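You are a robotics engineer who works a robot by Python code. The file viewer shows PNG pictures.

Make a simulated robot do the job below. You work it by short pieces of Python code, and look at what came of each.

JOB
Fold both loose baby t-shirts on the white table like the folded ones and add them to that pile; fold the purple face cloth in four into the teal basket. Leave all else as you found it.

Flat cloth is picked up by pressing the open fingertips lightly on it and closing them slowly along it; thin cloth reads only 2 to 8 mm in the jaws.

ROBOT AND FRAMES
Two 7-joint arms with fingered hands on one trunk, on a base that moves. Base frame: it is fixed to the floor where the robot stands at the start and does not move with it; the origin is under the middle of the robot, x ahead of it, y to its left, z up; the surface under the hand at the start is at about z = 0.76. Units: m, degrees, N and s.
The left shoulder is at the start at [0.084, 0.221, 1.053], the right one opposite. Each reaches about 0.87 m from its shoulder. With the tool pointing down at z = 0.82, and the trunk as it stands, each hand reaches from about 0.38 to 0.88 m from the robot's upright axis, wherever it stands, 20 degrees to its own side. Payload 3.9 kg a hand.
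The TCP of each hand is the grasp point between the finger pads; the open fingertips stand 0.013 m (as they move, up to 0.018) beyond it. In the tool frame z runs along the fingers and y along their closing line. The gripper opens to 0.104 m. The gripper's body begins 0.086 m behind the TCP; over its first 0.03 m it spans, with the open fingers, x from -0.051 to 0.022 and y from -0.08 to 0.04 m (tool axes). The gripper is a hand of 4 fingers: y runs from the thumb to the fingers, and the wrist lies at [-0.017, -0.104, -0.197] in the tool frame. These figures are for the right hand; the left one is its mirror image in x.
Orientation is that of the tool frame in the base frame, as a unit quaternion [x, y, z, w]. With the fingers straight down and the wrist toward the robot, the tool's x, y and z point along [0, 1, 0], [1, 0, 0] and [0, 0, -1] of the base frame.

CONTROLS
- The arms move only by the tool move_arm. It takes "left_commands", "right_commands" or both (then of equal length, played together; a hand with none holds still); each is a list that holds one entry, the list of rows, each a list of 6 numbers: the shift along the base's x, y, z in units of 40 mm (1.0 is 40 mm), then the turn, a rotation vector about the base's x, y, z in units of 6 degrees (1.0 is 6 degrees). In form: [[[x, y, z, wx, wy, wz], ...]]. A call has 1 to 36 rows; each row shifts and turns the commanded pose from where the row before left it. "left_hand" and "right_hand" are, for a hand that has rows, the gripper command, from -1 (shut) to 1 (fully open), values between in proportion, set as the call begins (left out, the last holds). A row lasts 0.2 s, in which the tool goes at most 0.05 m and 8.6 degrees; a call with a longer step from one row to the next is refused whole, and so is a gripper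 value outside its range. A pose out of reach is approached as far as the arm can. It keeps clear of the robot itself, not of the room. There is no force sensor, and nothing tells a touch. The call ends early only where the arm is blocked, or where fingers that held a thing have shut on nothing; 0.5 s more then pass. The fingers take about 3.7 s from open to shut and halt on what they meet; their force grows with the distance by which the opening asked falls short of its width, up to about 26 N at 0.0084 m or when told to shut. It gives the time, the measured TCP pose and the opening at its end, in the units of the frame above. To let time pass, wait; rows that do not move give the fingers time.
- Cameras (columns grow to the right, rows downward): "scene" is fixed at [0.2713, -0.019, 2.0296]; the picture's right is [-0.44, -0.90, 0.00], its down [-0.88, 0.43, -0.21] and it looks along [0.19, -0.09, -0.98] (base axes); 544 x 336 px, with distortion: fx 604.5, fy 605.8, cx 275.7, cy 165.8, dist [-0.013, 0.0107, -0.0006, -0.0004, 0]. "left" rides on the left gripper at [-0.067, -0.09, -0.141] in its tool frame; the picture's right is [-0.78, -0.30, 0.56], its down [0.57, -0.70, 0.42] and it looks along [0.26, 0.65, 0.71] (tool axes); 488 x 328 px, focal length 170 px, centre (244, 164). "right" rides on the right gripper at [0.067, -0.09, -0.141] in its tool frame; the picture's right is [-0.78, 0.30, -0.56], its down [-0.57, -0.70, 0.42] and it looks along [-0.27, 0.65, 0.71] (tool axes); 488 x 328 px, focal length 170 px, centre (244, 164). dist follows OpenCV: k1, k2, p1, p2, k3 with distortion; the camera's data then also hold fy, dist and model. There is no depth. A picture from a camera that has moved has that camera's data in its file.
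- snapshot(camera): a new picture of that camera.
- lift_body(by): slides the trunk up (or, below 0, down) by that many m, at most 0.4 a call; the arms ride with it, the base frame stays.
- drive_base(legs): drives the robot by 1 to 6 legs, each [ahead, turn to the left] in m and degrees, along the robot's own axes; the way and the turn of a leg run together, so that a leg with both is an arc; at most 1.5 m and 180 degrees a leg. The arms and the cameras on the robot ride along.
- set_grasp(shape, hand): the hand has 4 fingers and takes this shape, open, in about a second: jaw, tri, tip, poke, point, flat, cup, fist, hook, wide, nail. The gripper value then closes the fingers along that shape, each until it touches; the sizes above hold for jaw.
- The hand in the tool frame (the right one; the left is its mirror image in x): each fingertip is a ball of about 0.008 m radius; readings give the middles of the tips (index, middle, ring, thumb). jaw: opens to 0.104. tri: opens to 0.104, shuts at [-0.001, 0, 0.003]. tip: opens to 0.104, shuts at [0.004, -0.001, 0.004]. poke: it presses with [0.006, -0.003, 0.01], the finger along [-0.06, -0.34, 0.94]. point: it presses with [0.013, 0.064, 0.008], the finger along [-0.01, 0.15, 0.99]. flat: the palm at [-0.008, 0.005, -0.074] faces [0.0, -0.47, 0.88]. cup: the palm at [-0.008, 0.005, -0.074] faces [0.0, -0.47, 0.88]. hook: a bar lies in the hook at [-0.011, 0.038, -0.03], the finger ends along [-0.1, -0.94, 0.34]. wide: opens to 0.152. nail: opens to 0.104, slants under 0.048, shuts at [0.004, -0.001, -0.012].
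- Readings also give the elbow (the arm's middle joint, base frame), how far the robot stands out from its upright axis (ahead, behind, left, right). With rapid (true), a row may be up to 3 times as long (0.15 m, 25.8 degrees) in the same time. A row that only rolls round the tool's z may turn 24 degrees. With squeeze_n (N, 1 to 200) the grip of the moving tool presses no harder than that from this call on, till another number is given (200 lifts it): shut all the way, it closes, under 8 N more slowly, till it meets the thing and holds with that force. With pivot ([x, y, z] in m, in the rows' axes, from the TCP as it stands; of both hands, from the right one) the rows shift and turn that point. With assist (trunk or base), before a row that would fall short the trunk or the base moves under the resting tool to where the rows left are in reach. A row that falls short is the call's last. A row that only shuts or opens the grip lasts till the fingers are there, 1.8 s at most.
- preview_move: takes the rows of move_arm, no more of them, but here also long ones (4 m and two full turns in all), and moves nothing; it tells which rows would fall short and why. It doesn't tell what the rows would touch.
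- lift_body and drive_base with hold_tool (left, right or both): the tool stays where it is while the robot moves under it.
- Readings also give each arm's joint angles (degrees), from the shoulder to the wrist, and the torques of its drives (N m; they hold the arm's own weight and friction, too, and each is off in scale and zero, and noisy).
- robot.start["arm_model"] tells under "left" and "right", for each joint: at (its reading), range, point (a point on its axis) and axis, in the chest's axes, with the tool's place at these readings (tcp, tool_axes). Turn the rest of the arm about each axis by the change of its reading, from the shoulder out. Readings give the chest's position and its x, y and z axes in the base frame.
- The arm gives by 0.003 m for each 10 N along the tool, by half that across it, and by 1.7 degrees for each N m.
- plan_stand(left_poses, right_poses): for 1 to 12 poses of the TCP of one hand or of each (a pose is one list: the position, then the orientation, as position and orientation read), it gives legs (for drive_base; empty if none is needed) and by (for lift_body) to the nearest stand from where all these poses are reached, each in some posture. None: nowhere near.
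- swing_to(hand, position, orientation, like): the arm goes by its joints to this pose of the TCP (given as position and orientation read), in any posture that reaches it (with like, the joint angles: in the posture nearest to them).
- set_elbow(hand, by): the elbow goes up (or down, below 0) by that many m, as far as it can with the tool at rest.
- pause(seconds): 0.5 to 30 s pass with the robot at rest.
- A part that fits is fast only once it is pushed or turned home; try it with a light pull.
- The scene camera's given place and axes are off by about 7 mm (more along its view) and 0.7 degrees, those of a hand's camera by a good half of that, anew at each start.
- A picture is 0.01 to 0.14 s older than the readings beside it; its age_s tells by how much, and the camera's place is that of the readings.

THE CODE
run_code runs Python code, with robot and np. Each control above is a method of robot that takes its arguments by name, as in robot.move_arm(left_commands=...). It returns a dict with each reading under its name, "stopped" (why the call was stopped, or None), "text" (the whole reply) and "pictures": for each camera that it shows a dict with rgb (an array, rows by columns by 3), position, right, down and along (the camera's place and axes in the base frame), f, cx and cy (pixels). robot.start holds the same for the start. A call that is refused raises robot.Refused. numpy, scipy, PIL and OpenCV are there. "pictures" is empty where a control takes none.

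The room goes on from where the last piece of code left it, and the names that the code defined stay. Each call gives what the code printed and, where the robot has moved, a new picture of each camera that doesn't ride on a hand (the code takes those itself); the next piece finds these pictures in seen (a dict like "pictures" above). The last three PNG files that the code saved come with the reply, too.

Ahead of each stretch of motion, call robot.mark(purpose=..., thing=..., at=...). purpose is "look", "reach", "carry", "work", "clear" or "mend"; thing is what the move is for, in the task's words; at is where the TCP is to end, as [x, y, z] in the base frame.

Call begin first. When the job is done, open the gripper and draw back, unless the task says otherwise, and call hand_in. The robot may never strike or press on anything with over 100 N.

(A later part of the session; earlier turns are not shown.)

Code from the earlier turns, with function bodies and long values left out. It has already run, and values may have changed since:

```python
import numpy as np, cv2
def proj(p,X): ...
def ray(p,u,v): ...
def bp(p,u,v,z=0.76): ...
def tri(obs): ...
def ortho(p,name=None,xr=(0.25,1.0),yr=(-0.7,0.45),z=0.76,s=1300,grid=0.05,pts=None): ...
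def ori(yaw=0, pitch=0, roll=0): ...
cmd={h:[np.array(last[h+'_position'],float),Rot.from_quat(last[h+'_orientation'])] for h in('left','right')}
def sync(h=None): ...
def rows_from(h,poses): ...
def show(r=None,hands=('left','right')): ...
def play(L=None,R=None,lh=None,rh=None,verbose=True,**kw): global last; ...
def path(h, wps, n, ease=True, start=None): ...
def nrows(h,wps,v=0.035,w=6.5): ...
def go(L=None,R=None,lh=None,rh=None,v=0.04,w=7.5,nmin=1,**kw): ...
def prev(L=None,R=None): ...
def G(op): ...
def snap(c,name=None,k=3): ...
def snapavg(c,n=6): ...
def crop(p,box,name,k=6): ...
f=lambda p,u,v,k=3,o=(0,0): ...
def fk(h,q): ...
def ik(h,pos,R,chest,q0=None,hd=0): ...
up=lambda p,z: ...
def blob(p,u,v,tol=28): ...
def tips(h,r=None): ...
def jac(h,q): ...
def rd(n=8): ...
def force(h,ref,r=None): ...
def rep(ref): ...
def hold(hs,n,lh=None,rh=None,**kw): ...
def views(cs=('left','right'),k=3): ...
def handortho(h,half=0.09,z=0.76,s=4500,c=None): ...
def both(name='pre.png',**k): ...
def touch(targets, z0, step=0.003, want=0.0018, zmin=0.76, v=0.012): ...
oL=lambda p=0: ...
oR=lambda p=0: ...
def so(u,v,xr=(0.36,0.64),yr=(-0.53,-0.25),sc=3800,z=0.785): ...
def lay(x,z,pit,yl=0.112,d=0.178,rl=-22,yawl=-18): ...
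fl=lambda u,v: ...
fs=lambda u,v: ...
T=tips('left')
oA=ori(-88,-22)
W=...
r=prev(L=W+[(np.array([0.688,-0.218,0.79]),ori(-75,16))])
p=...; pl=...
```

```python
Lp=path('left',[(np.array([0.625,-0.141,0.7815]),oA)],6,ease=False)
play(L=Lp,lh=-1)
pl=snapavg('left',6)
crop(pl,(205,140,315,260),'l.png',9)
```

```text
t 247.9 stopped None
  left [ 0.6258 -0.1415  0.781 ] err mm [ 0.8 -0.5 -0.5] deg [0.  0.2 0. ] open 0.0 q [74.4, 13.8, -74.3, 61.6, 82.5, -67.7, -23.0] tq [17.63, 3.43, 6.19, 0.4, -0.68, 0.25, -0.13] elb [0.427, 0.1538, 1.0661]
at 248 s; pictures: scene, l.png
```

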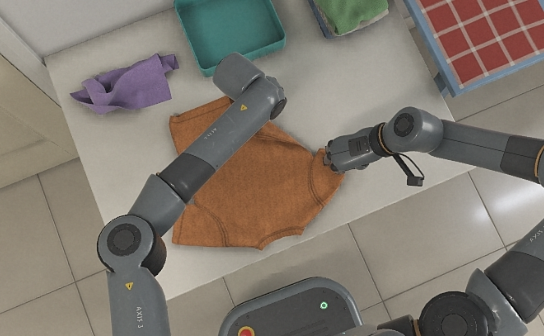

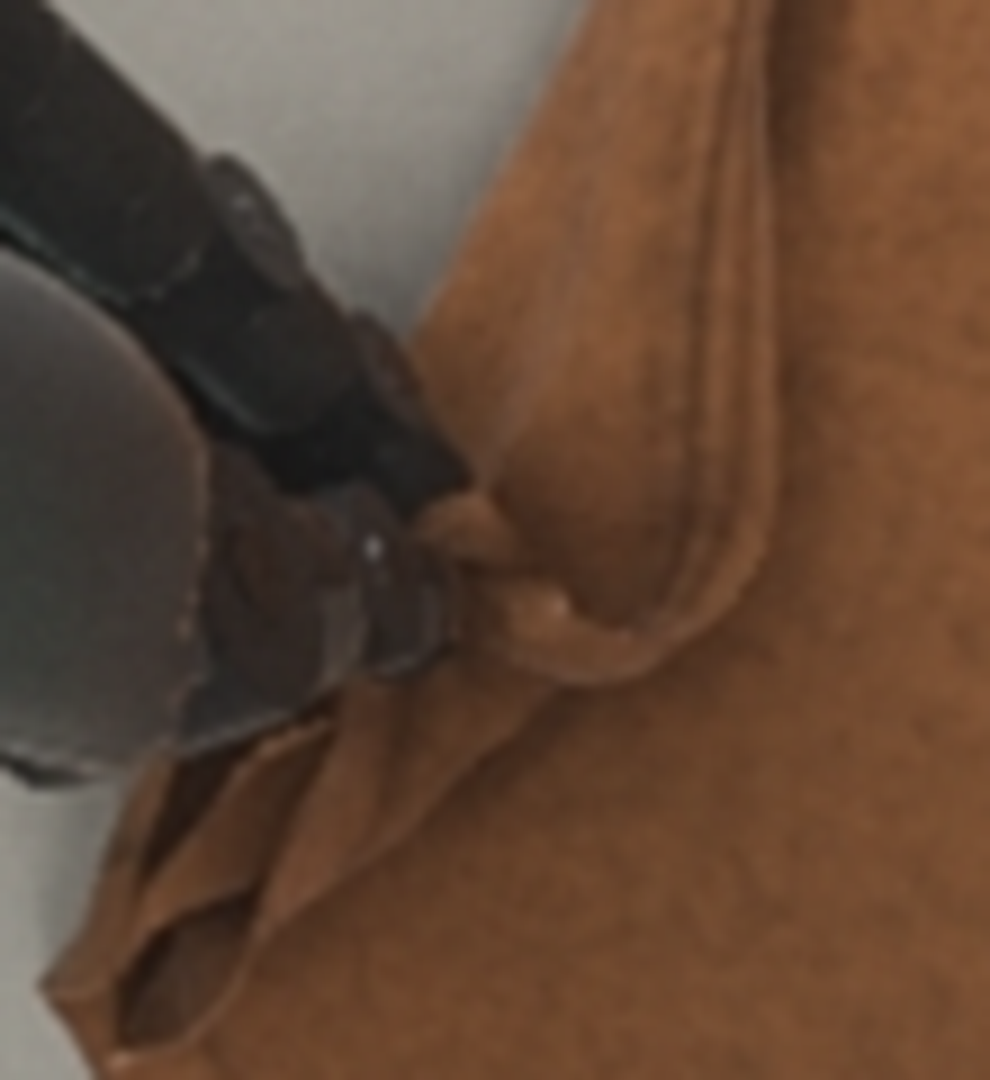

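```python
robot.mark(purpose='work',thing='orange baby t-shirt',at=[0.682,-0.214,0.79])
go(L=[(np.array([0.632,-0.146,0.803]),ori(-86,-14)),(np.array([0.662,-0.182,0.806]),ori(-80,4)),(np.array([0.682,-0.214,0.79]),ori(-75,16))],v=0.022)
p=snapavg('scene',4)
ortho(p,'o.png',xr=(0.3,0.8),yr=(-0.35,0.25),s=2200)
views(['left'])
```

```text
t 250.0 stopped None
  left [ 0.6823 -0.2143  0.7889] err mm [ 0.3 -0.3 -1.1] deg [0.1 0.3 0. ] open 0.0 q [62.0, 14.9, -60.9, 60.6, 84.6, -36.3, -29.8] tq [18.26, 2.87, 6.17, 2.91, -0.51, 0.91, -0.04] elb [0.41, 0.1801, 1.0162]
at 251 s; pictures: scene, o.png, left.png
```

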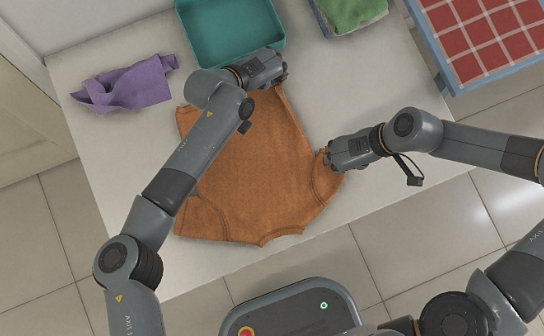

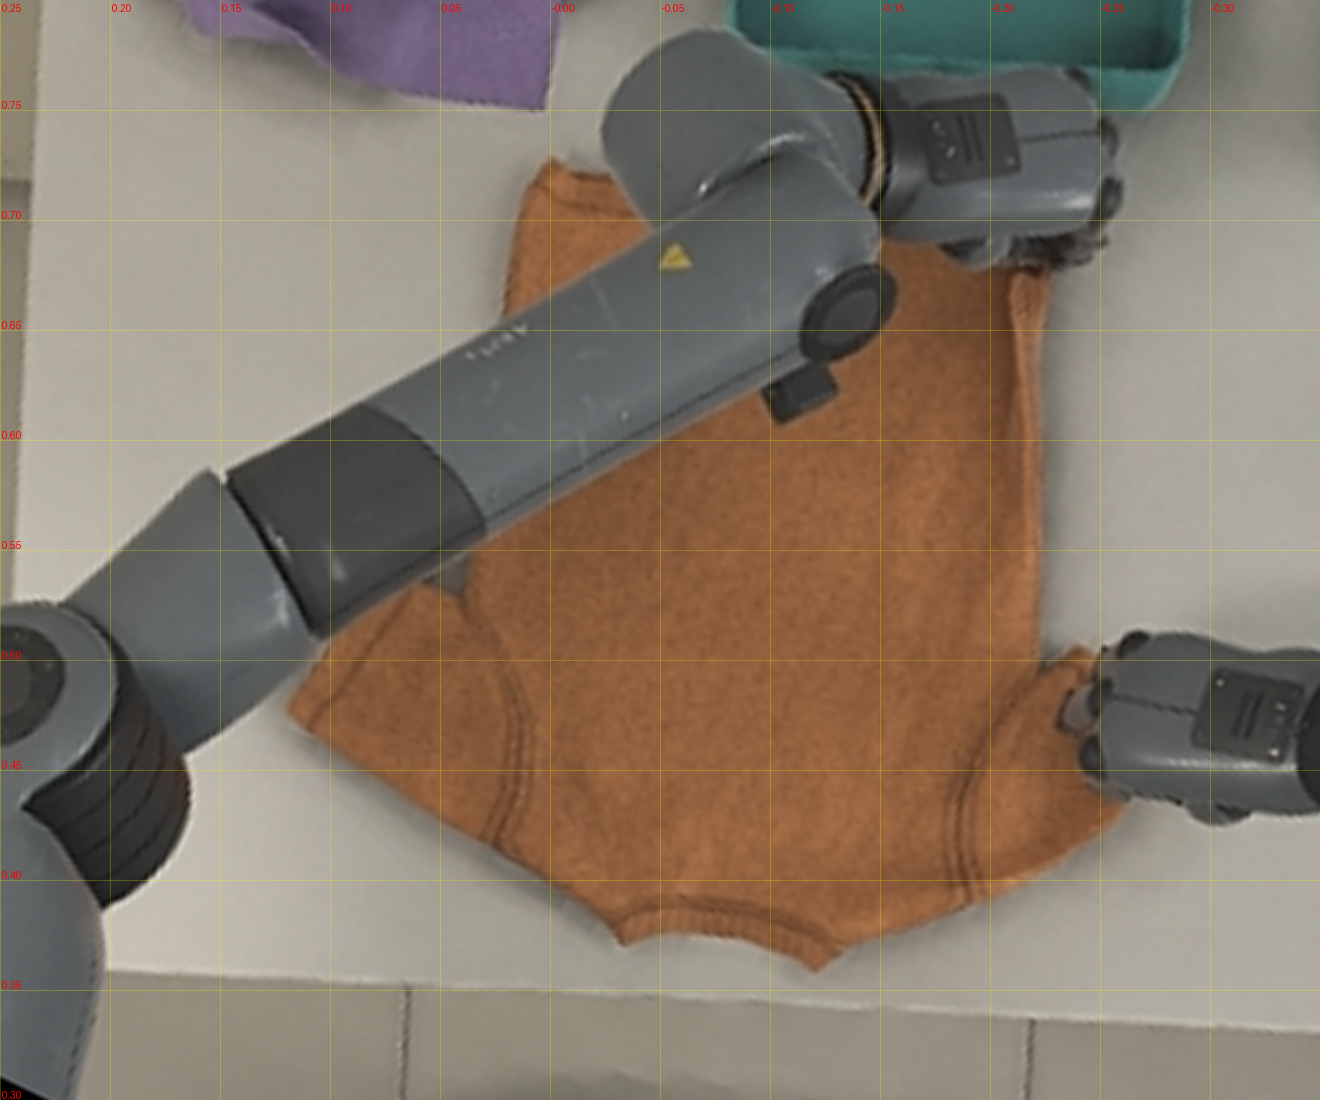

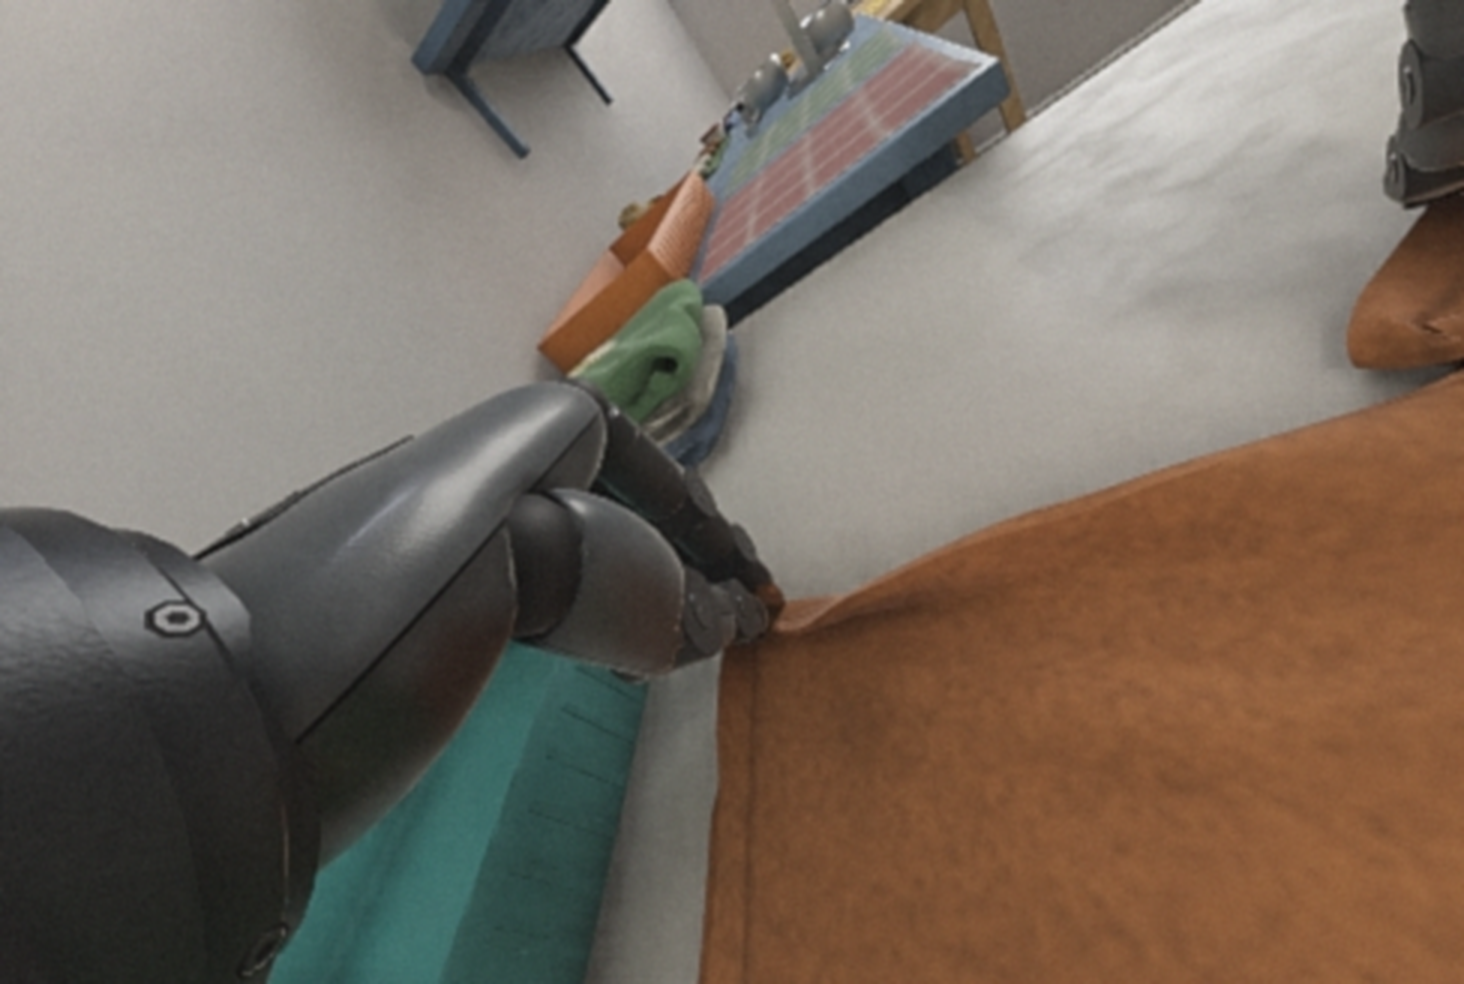

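```python
O=np.array([0.5095,-0.0915]); th=np.radians(-7.5)
U=np.array([np.cos(th),np.sin(th)]); V=np.array([-np.sin(th),np.cos(th)])
def S3(u,v,z): 
    q=O+u*U+v*V; return np.array([q[0],q[1],z])
WL=[(S3(0.187,-0.090,0.798),ori(-78,20)),(S3(0.187,-0.070,0.803),ori(-80,26)),(S3(0.187,-0.050,0.797),ori(-82,32)),(S3(0.187,-0.039,0.787),ori(-84,38))]
WR=[(S3(-0.05,-0.142,0.833),ori(74,-2)),(S3(-0.05,-0.072,0.857),ori(77,-10)),(S3(-0.05,-0.01,0.832),ori(80,-18)),(S3(-0.05,0.016,0.793),ori(82,-24))]
r=prev(L=WL,R=WR)
if 'every row is in reach' in r['text']:
    robot.mark(purpose='work',thing='orange baby t-shirt',at=list(WR[-1][0]))
    n=14
    def arcpath(h,W,n):
        # same time for each waypoint of both hands
        from scipy.interpolate import CubicSpline
        from scipy.spatial.transform import Slerp, Rotation as Rot_
        ps=[cmd[h][0]]+[w[0] for w in W]; rs=Rot_.concatenate([cmd[h][1]]+[w[1] for w in W])
        t=np.linspace(0,1,len(ps)); cs=CubicSpline(t,np.array(ps),bc_type='natural'); sl=Slerp(t,rs)
        s=np.arange(1,n+1)/n; s=0.6*s+0.4*(3*s*s-2*s**3)
        return [(cs(x),sl(min(x,1.0))) for x in s]
    play(L=arcpath('left',WL,n),R=arcpath('right',WR,n))
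    p=snapavg('scene',4)
    ortho(p,'o.png',xr=(0.3,0.8),yr=(-0.35,0.25),s=2200,pts=[S3(u,v,0.76) for u in (-0.13,-0.05,0.05,0.12,0.195) for v in (-0.07,0,0.07)])
    views(['left','right'])
```

```text
every row is in reach
left fingertips at the last pose, as now bent (base frame): [[0.684, -0.163, 0.787], [0.701, -0.156, 0.784], [0.719, -0.151, 0.787], [0.691, -0.152, 0.781]]
right fingertips at the last pose, as now bent (base frame): [[0.456, -0.069, 0.79], [0.474, -0.068, 0.786], [0.491, -0.073, 0.793], [0.463, -0.076, 0.793]]
t 255.2 stopped None
  left [ 0.6902 -0.1541  0.7866] err mm [ 0.4  0.5 -0.4] deg [0.1 0.3 0.2] open 0.0 q [49.6, 15.1, -34.5, 52.3, 111.6, -51.0, -79.6] tq [18.46, 2.11, 4.62, 4.62, 0.76, 0.02, -0.06] elb [0.3841, 0.2071, 0.9699]
  right [ 0.4627 -0.0694  0.7924] err mm [ 0.7 -0.3 -0.6] deg [ 0.2 -0.1  0. ] open 0.0 q [107.9, 39.4, -126.6, 100.5, -58.0, 31.2, 148.2] tq [17.03, 5.43, 9.07, -2.25, 0.97, -0.35, 0.0] elb [0.3738, -0.3171, 1.2489]
at 255 s; pictures: scene, o.png, left.png, right.png
```

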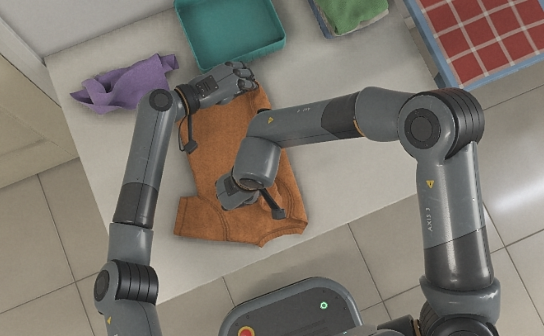

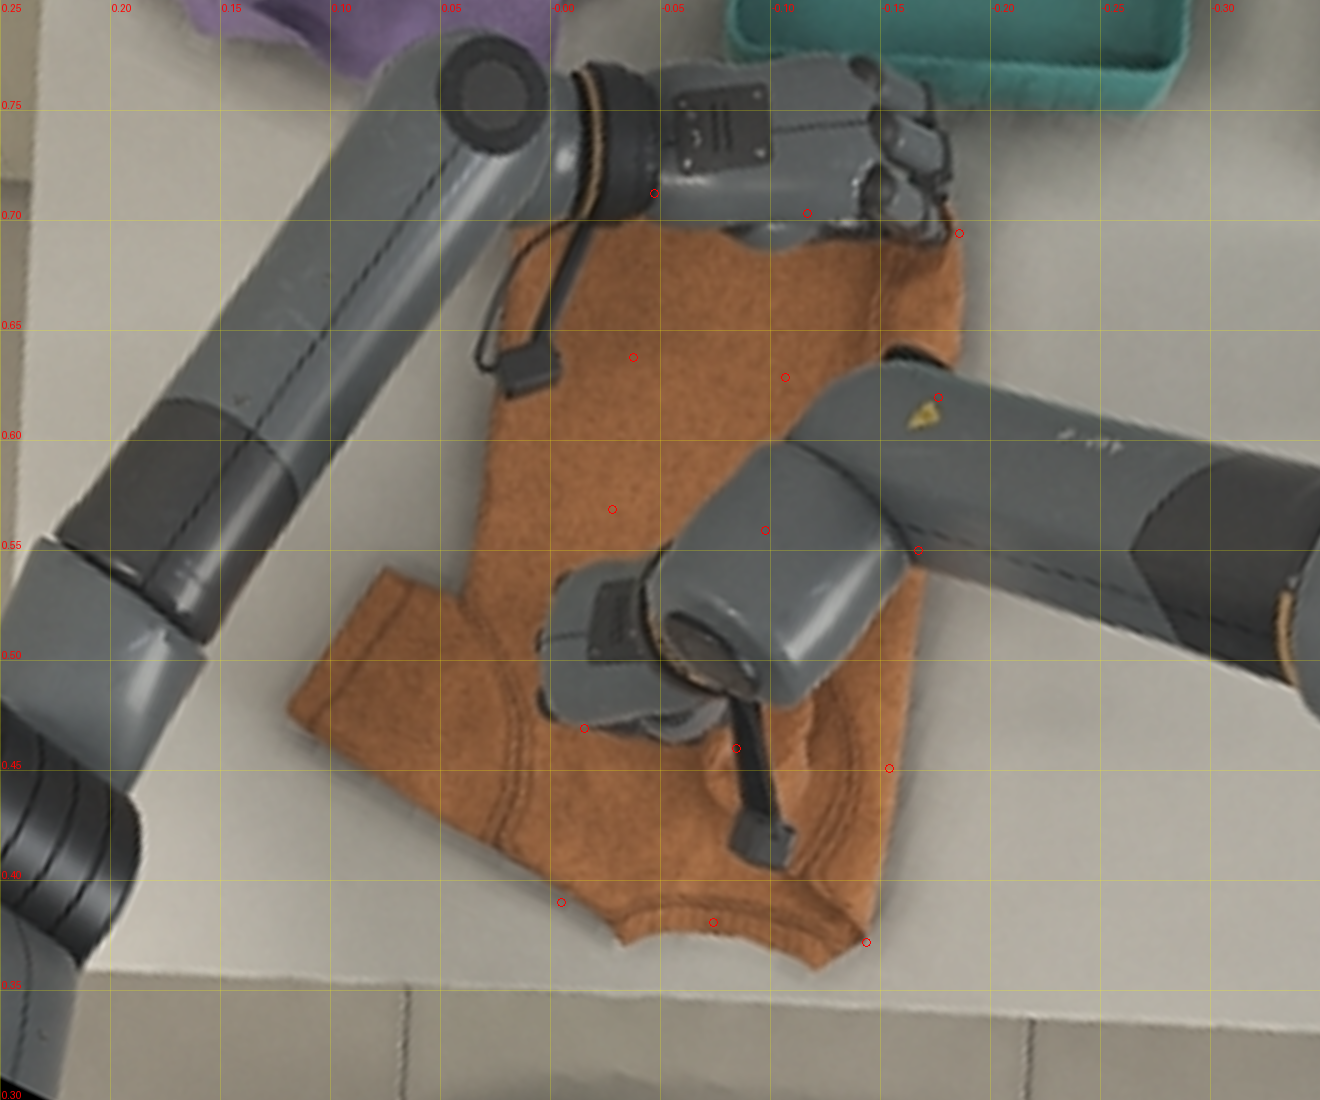

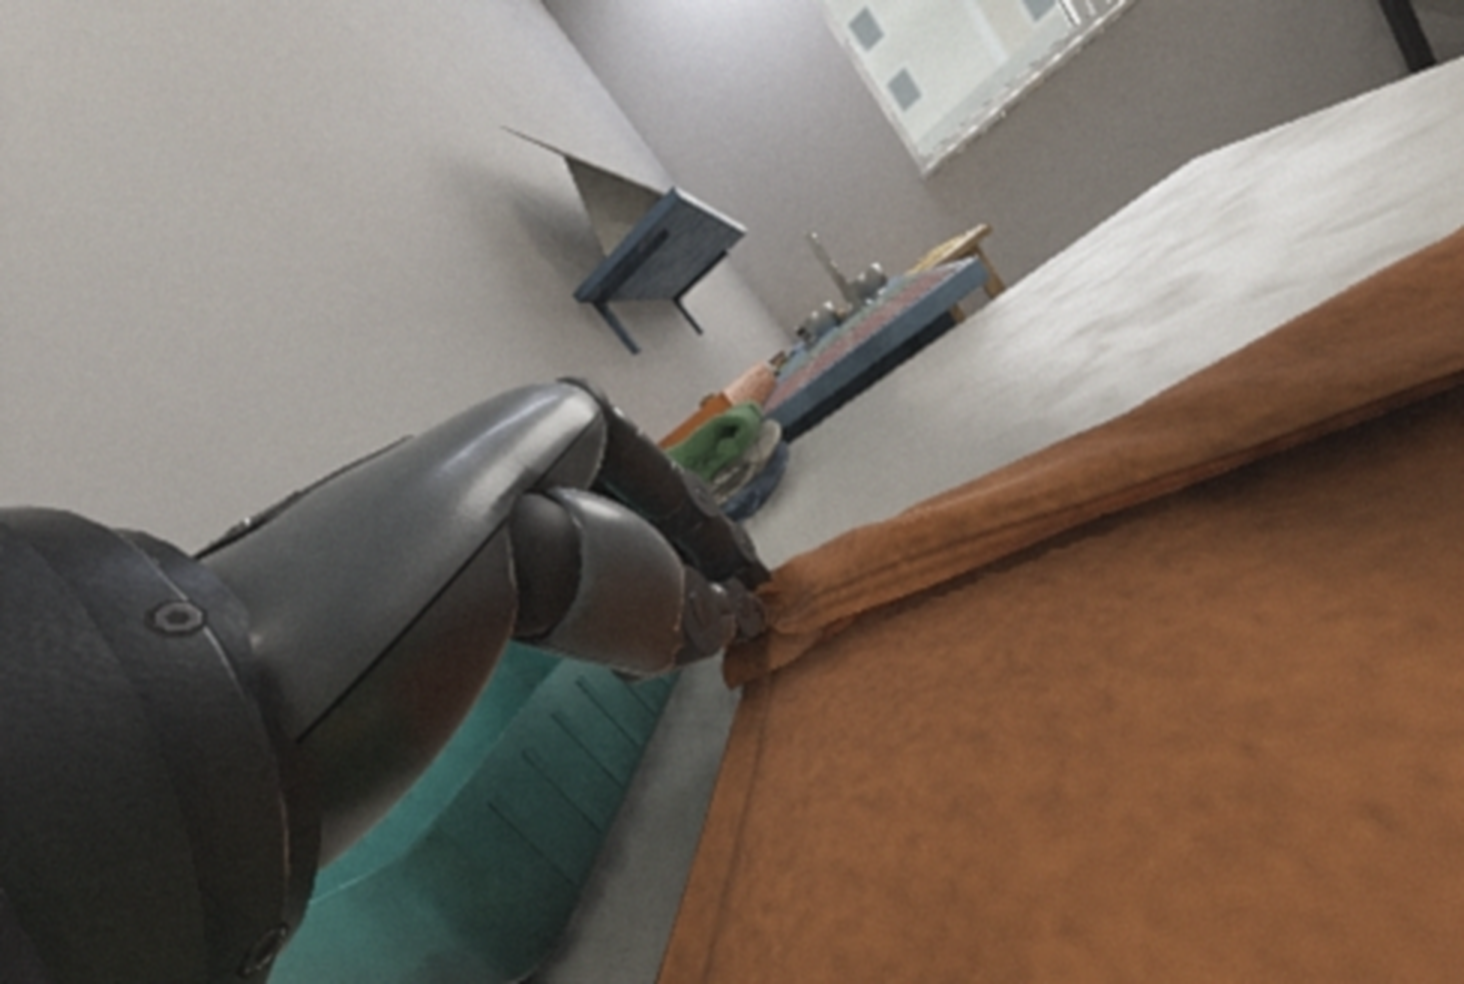

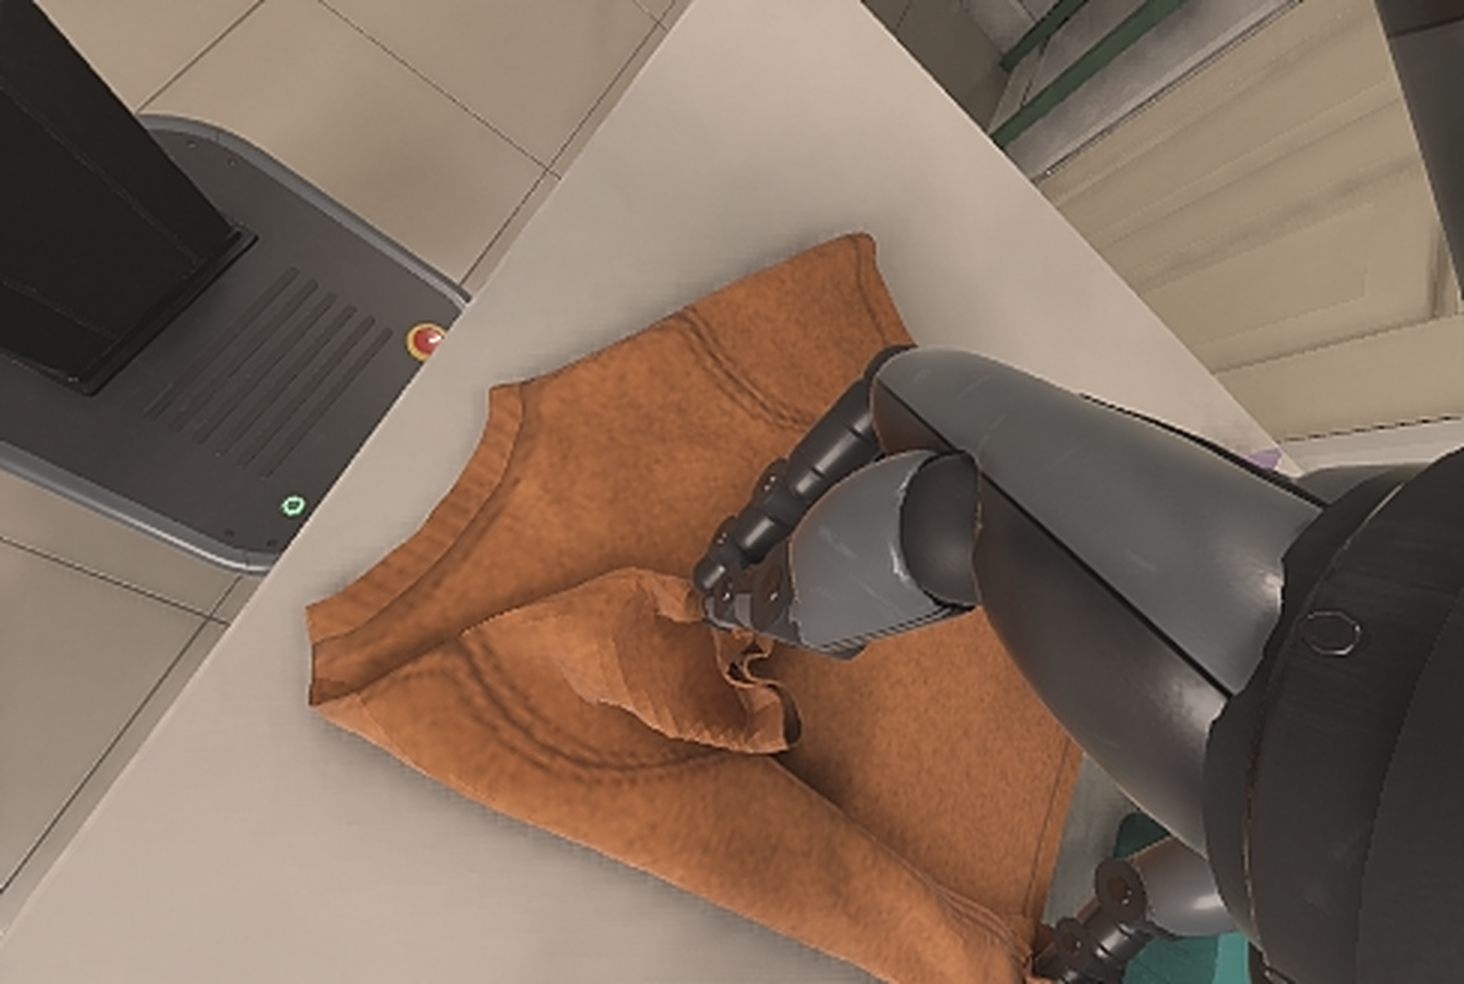

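```python
go(L=[(S3(0.187,-0.029,0.785),ori(-84,38))],R=[(S3(-0.052,0.036,0.787),ori(82,-24))],v=0.01)
views(['left','right'])
p=snapavg('scene',4)
ortho(p,'o.png',xr=(0.3,0.8),yr=(-0.35,0.25),s=2200,pts=[S3(u,v,0.76) for u in (-0.13,-0.05,0.05,0.12,0.195) for v in (-0.07,0,0.07)])
```

```text
t 256.3 stopped None
  left [ 0.6909 -0.1444  0.7849] err mm [-0.2  0.3 -0.1] deg [0.1 0.4 0.1] open 0.0 q [49.0, 15.9, -34.0, 52.8, 111.7, -51.8, -79.9] tq [17.89, 2.8, 4.33, 4.9, 0.69, 0.18, -0.06] elb [0.383, 0.212, 0.9689]
  right [ 0.4637 -0.0495  0.7866] err mm [ 1.1 -0.5 -0.4] deg [ 0.2 -0.2  0.1] open 0.0 q [107.6, 35.5, -125.9, 98.1, -57.4, 31.0, 150.0] tq [16.35, 4.86, 9.45, -2.88, 1.2, -0.13, -0.03] elb [0.381, -0.2989, 1.2441]
at 256 s; pictures: scene, left.png, right.png, o.png
```

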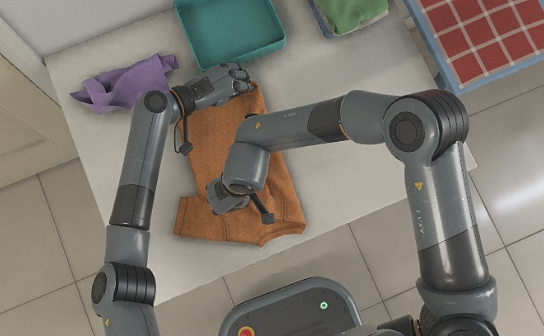

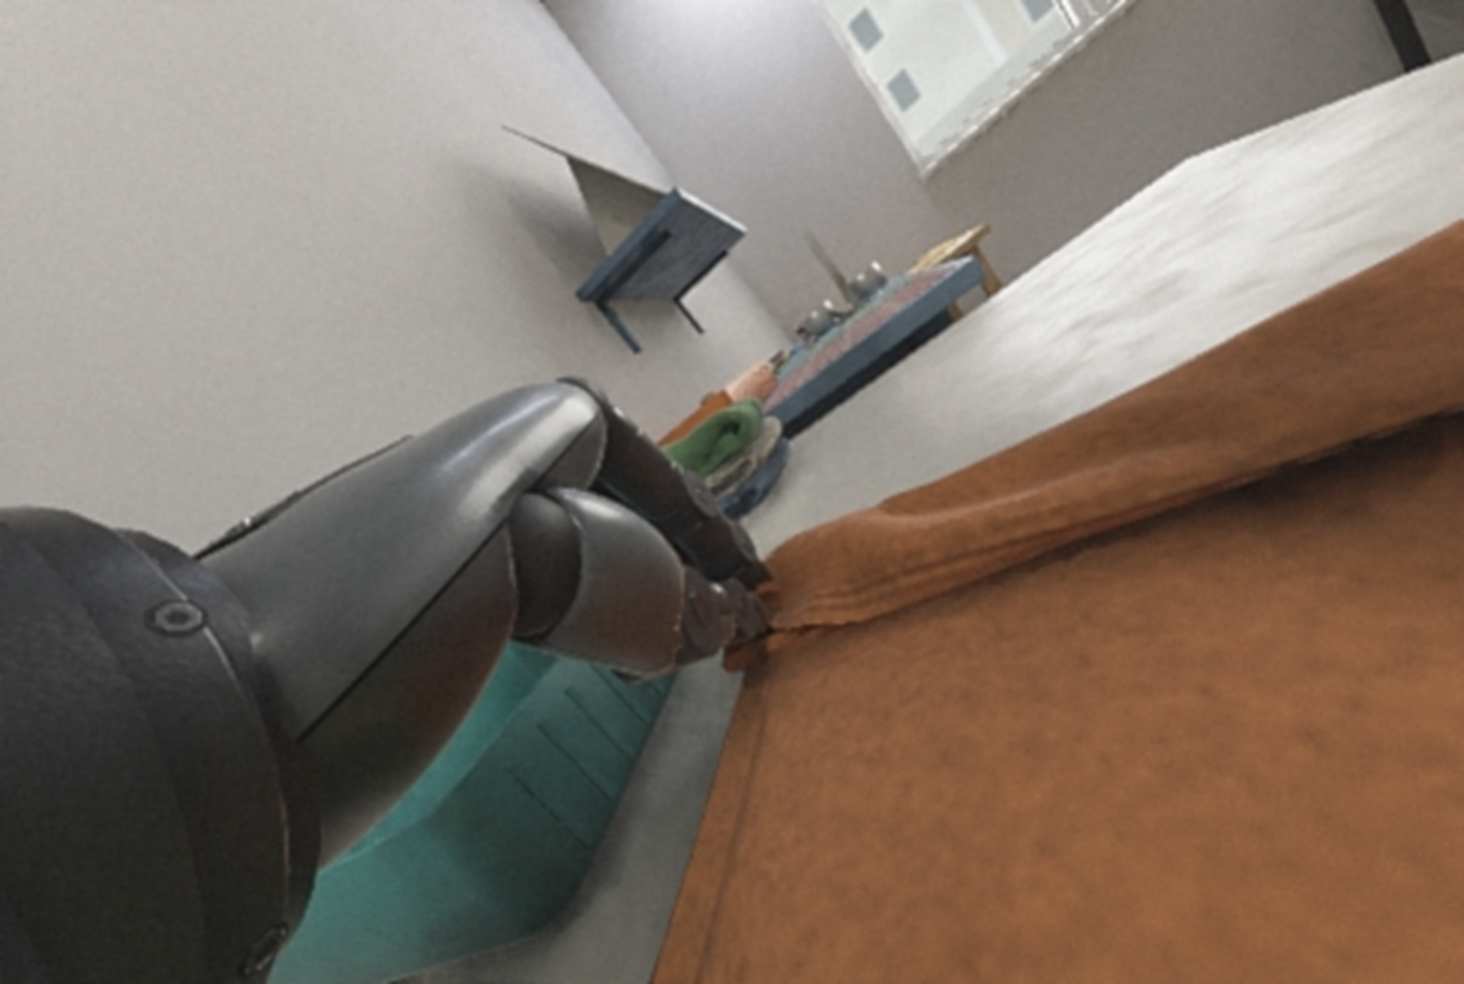

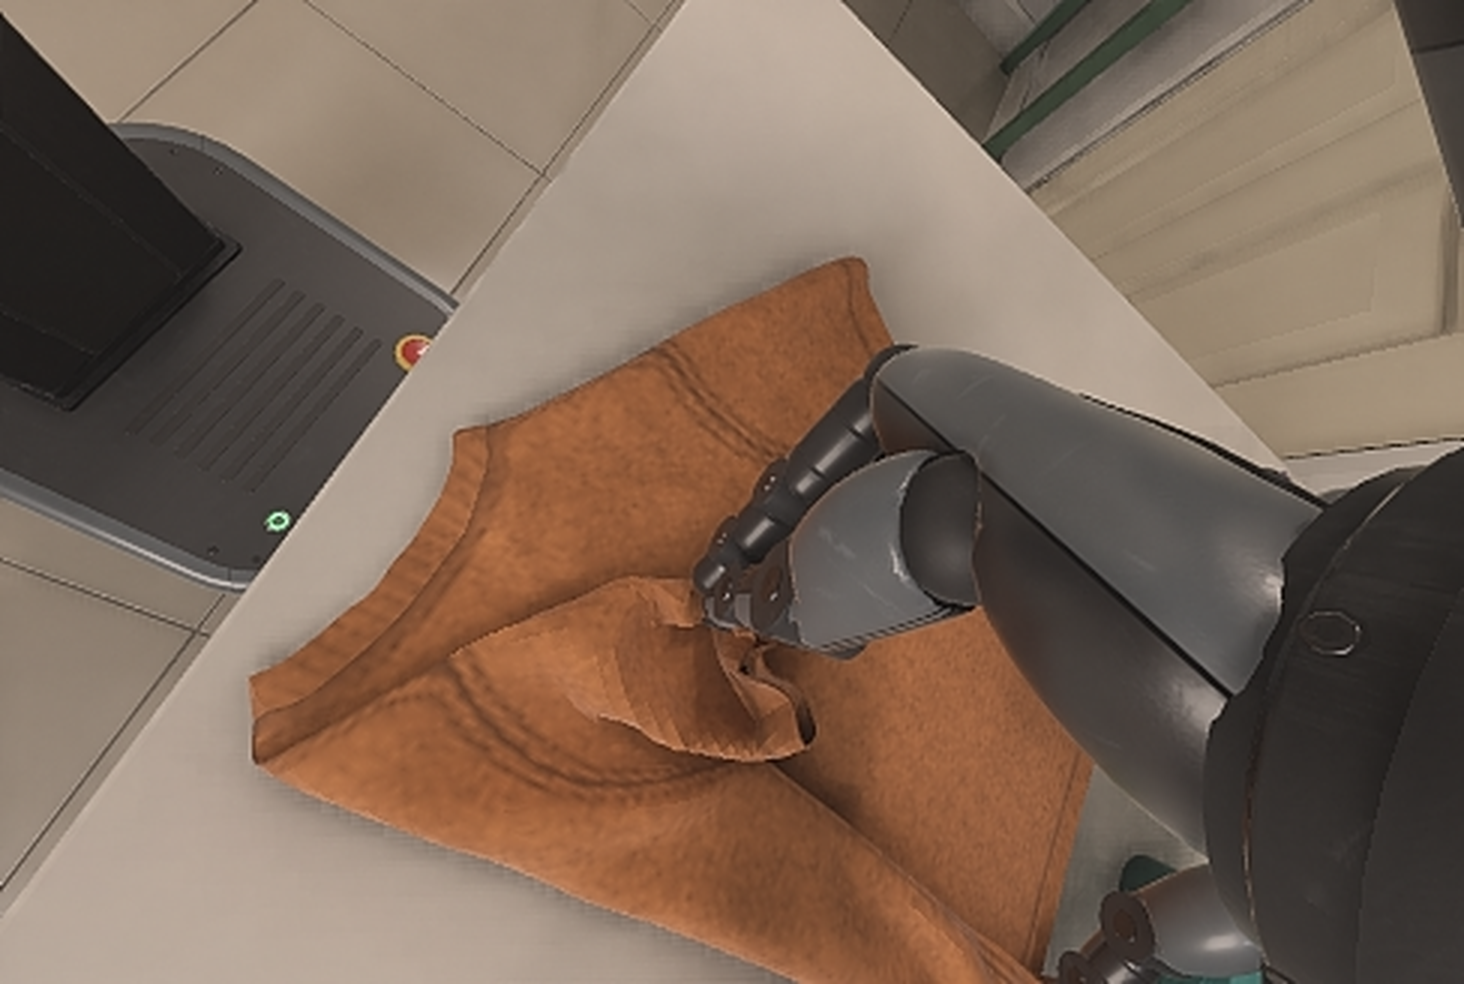

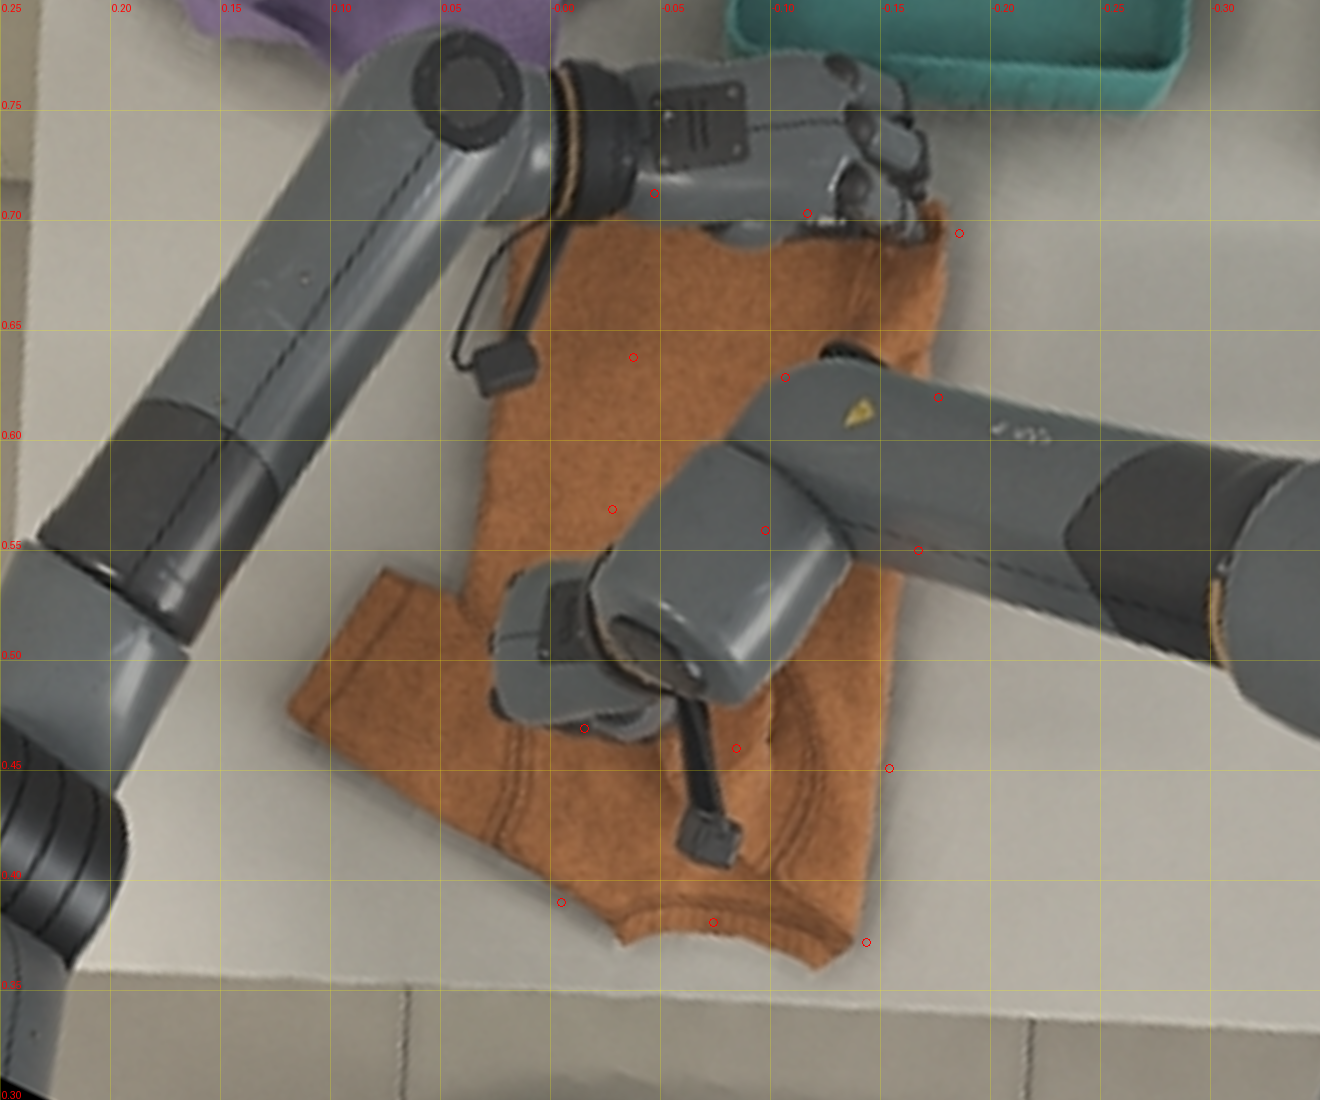

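```python
robot.mark(purpose='clear',thing='orange baby t-shirt',at=list(S3(-0.052,0.06,0.83)))
Lp=path('left',[(S3(0.187,-0.030,0.789),ori(-84,38))],5,ease=False)
Rp=path('right',[(S3(-0.052,0.036,0.789),ori(82,-24))],5,ease=False)
play(L=Lp,R=Rp,lh=G(0.026),rh=G(0.028))
views(['left','right'])
```

```text
t 258.5 stopped None
  left [ 0.6915 -0.1449  0.7884] err mm [ 0.5  0.8 -0.6] deg [0.1 0.4 0.1] open 0.0259 q [49.5, 16.7, -35.5, 53.1, 113.3, -51.1, -79.7] tq [18.35, 3.28, 4.55, 4.74, 0.67, 0.13, 0.01] elb [0.3849, 0.215, 0.9721]
  right [ 0.4634 -0.0493  0.7889] err mm [ 0.8 -0.3 -0.1] deg [ 0.2 -0.2  0.1] open 0.0268 q [107.8, 35.7, -125.9, 98.3, -57.4, 31.0, 150.1] tq [16.98, 5.58, 9.13, -2.52, 1.08, -0.22, 0.0] elb [0.3809, -0.299, 1.2447]
at 259 s; pictures: scene, left.png, right.png
```

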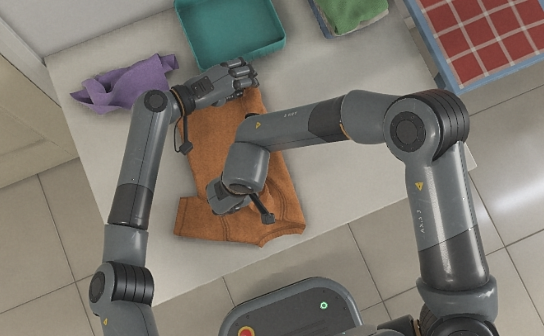

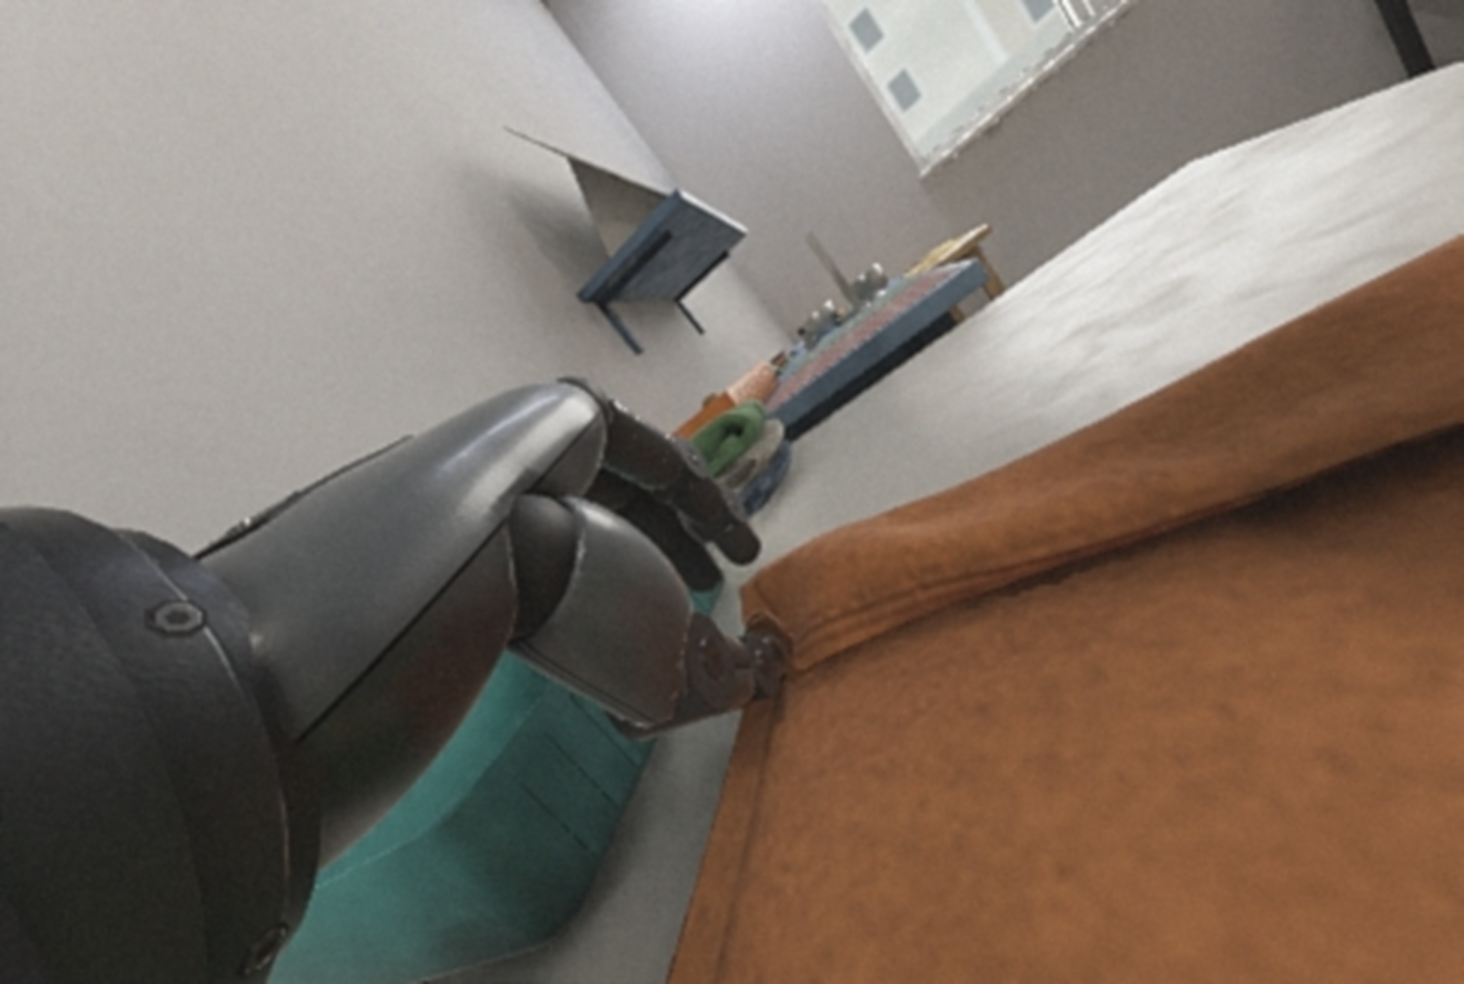

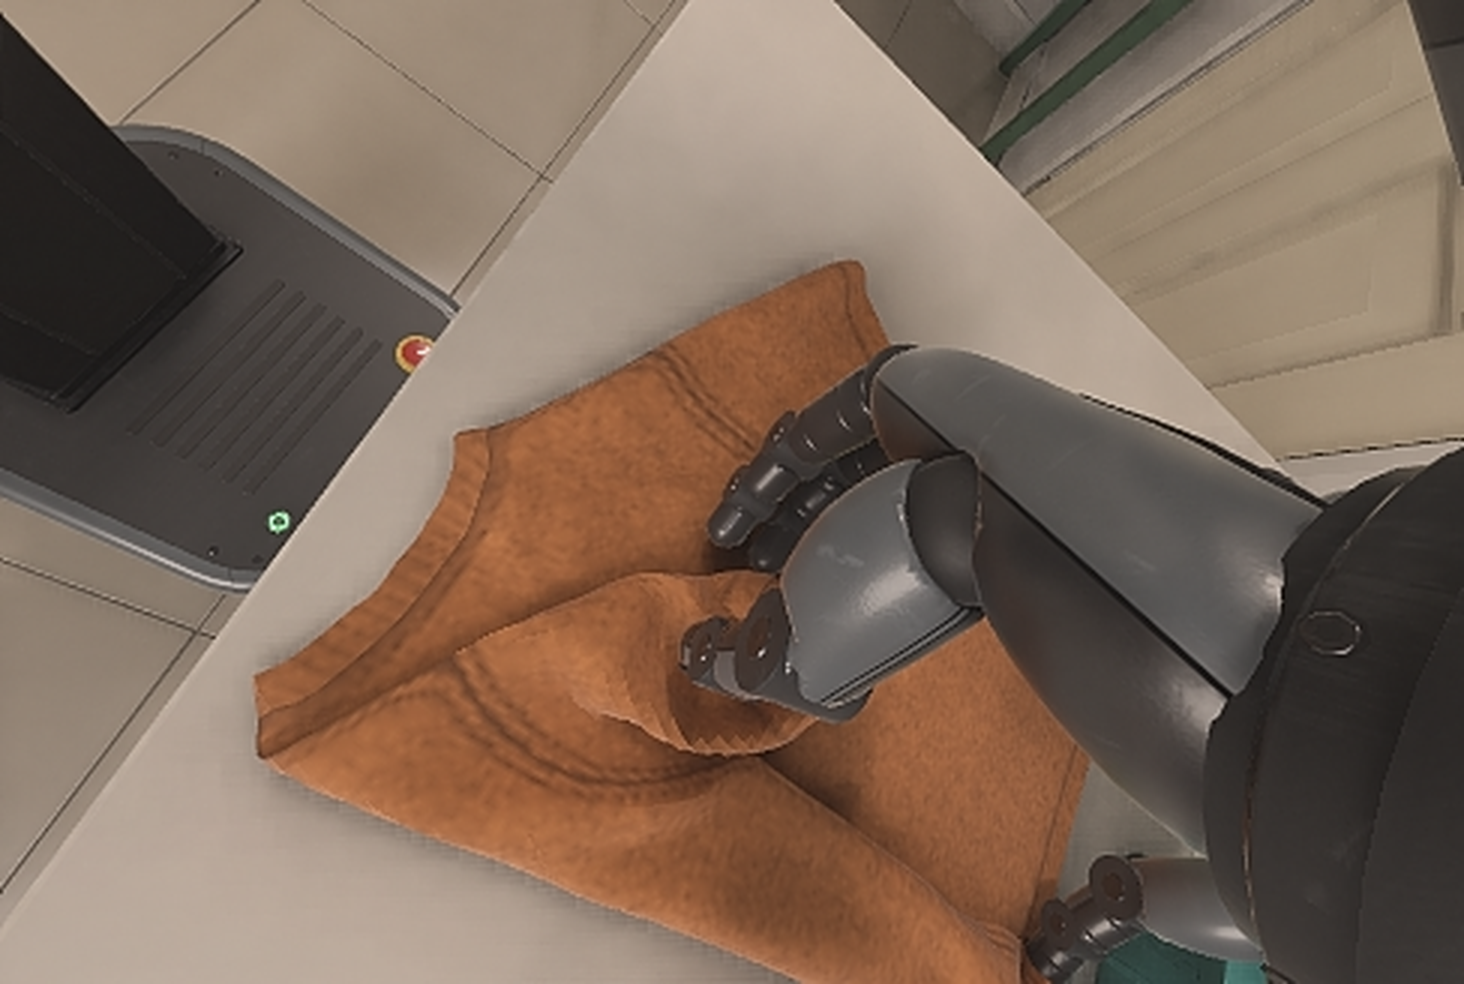

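```python
WL=[(S3(0.187,-0.008,0.792),ori(-84,38)),(S3(0.183,0.04,0.825),ori(-86,32)),(np.array([0.645,0.10,0.865]),ori(-98,18)),(np.array([0.555,0.135,0.85]),ori(-112,6)),(np.array([0.512,0.105,0.82]),ori(-118,0))]
WR=[(S3(-0.052,0.058,0.791),ori(82,-24)),(S3(-0.045,0.06,0.825),ori(82,-20)),(np.array([0.52,-0.085,0.86]),ori(82,-10)),(np.array([0.62,-0.085,0.855]),ori(82,0)),(np.array([0.698,-0.03,0.822]),ori(82,0))]
r=prev(L=WL,R=WR)
if 'every row is in reach' in r['text']:
    robot.mark(purpose='reach',thing='orange baby t-shirt',at=[0.70,-0.01,0.77])
    play(L=arcpath('left',WL,18),R=arcpath('right',WR,18),lh=G(0.03),rh=G(0.028))
    p=snapavg('scene',4)
    ortho(p,'o.png',xr=(0.3,0.8),yr=(-0.35,0.25),s=2200,pts=[S3(u,v,0.76) for u in (-0.13,-0.05,0.05,0.12,0.195) for v in (-0.07,0,0.07)])
    views(['left','right'])
```

```text
every row is in reach
left fingertips at the last pose, as now bent (base frame): [[0.495, 0.091, 0.816], [0.512, 0.082, 0.816], [0.53, 0.072, 0.82], [0.522, 0.124, 0.817]]
right fingertips at the last pose, as now bent (base frame): [[0.693, -0.007, 0.818], [0.713, -0.01, 0.818], [0.733, -0.013, 0.822], [0.696, -0.053, 0.819]]
Traceback (most recent call last):
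  File "code101", line 6, in <module>
    play(L=arcpath('left',WL,18),R=arcpath('right',WR,18),lh=G(0.03),rh=G(0.028))
    ~~~~^^^^^^^^^^^^^^^^^^^^^^^^^^^^^^^^^^^^^^^^^^^^^^^^^^^^^^^^^^^^^^^^^^^^^^^^^
  File "code3", line 35, in play
    last=robot.move_arm(**a)
Refused: row 9 steps farther than a row can; nothing moved
at 259 s; pictures: scene
```

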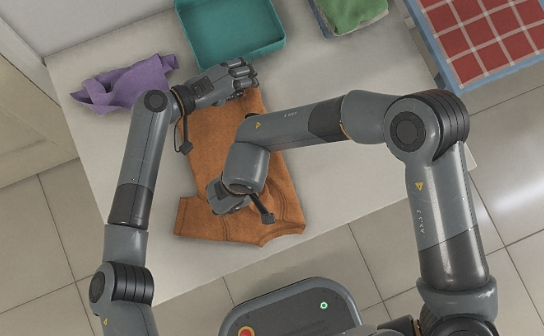

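```python
from scipy.spatial.transform import Rotation as Rot_
def maxstep(h,Ps):
    q=[(cmd[h][0],cmd[h][1])]+list(Ps)
    return max(np.linalg.norm(b[0]-a[0]) for a,b in zip(q,q[1:])), max(np.degrees((b[1]*a[1].inv()).magnitude()) for a,b in zip(q,q[1:]))
def go2(WL=None,WR=None,n=8,vmax=0.045,wmax=8.2,**kw):
    while True:
        A=arcpath('left',WL,n) if WL else None; B=arcpath('right',WR,n) if WR else None
        ms=[maxstep(h,X) for h,X in (('left',A),('right',B)) if X]
        if all(m[0]<=vmax and m[1]<=wmax for m in ms) or n>=36: break
        n+=1
    print('rows',n)
    return play(L=A,R=B,**kw)
go2(WL,WR,n=16,lh=G(0.03),rh=G(0.028))
p=snapavg('scene',4)
ortho(p,'o.png',xr=(0.3,0.8),yr=(-0.35,0.25),s=2200,pts=[S3(u,v,0.76) for u in (-0.13,-0.05,0.05,0.12,0.195) for v in (-0.07,0,0.07)])
views(['left','right'])
```

```text
rows 28
t 264.6 stopped None
  left [0.5122 0.1057 0.8193] err mm [ 0.2  0.7 -0.7] deg [ 0.3  0.1 -0.1] open 0.0292 q [37.0, 62.4, -41.9, 112.6, 104.1, -77.4, -66.3] tq [12.42, 6.69, 7.77, 1.15, 0.08, 0.22, -0.11] elb [0.3131, 0.422, 1.04]
  right [ 0.699  -0.0299  0.8217] err mm [ 1.   0.1 -0.3] deg [0.  0.1 0.2] open 0.0268 q [81.9, 23.2, -103.0, 37.3, -27.5, 54.6, 98.4] tq [22.35, 5.47, 8.46, -3.53, 1.85, 0.09, -0.01] elb [0.397, -0.2731, 1.1051]
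at 265 s; pictures: scene, o.png, left.png, right.png
```

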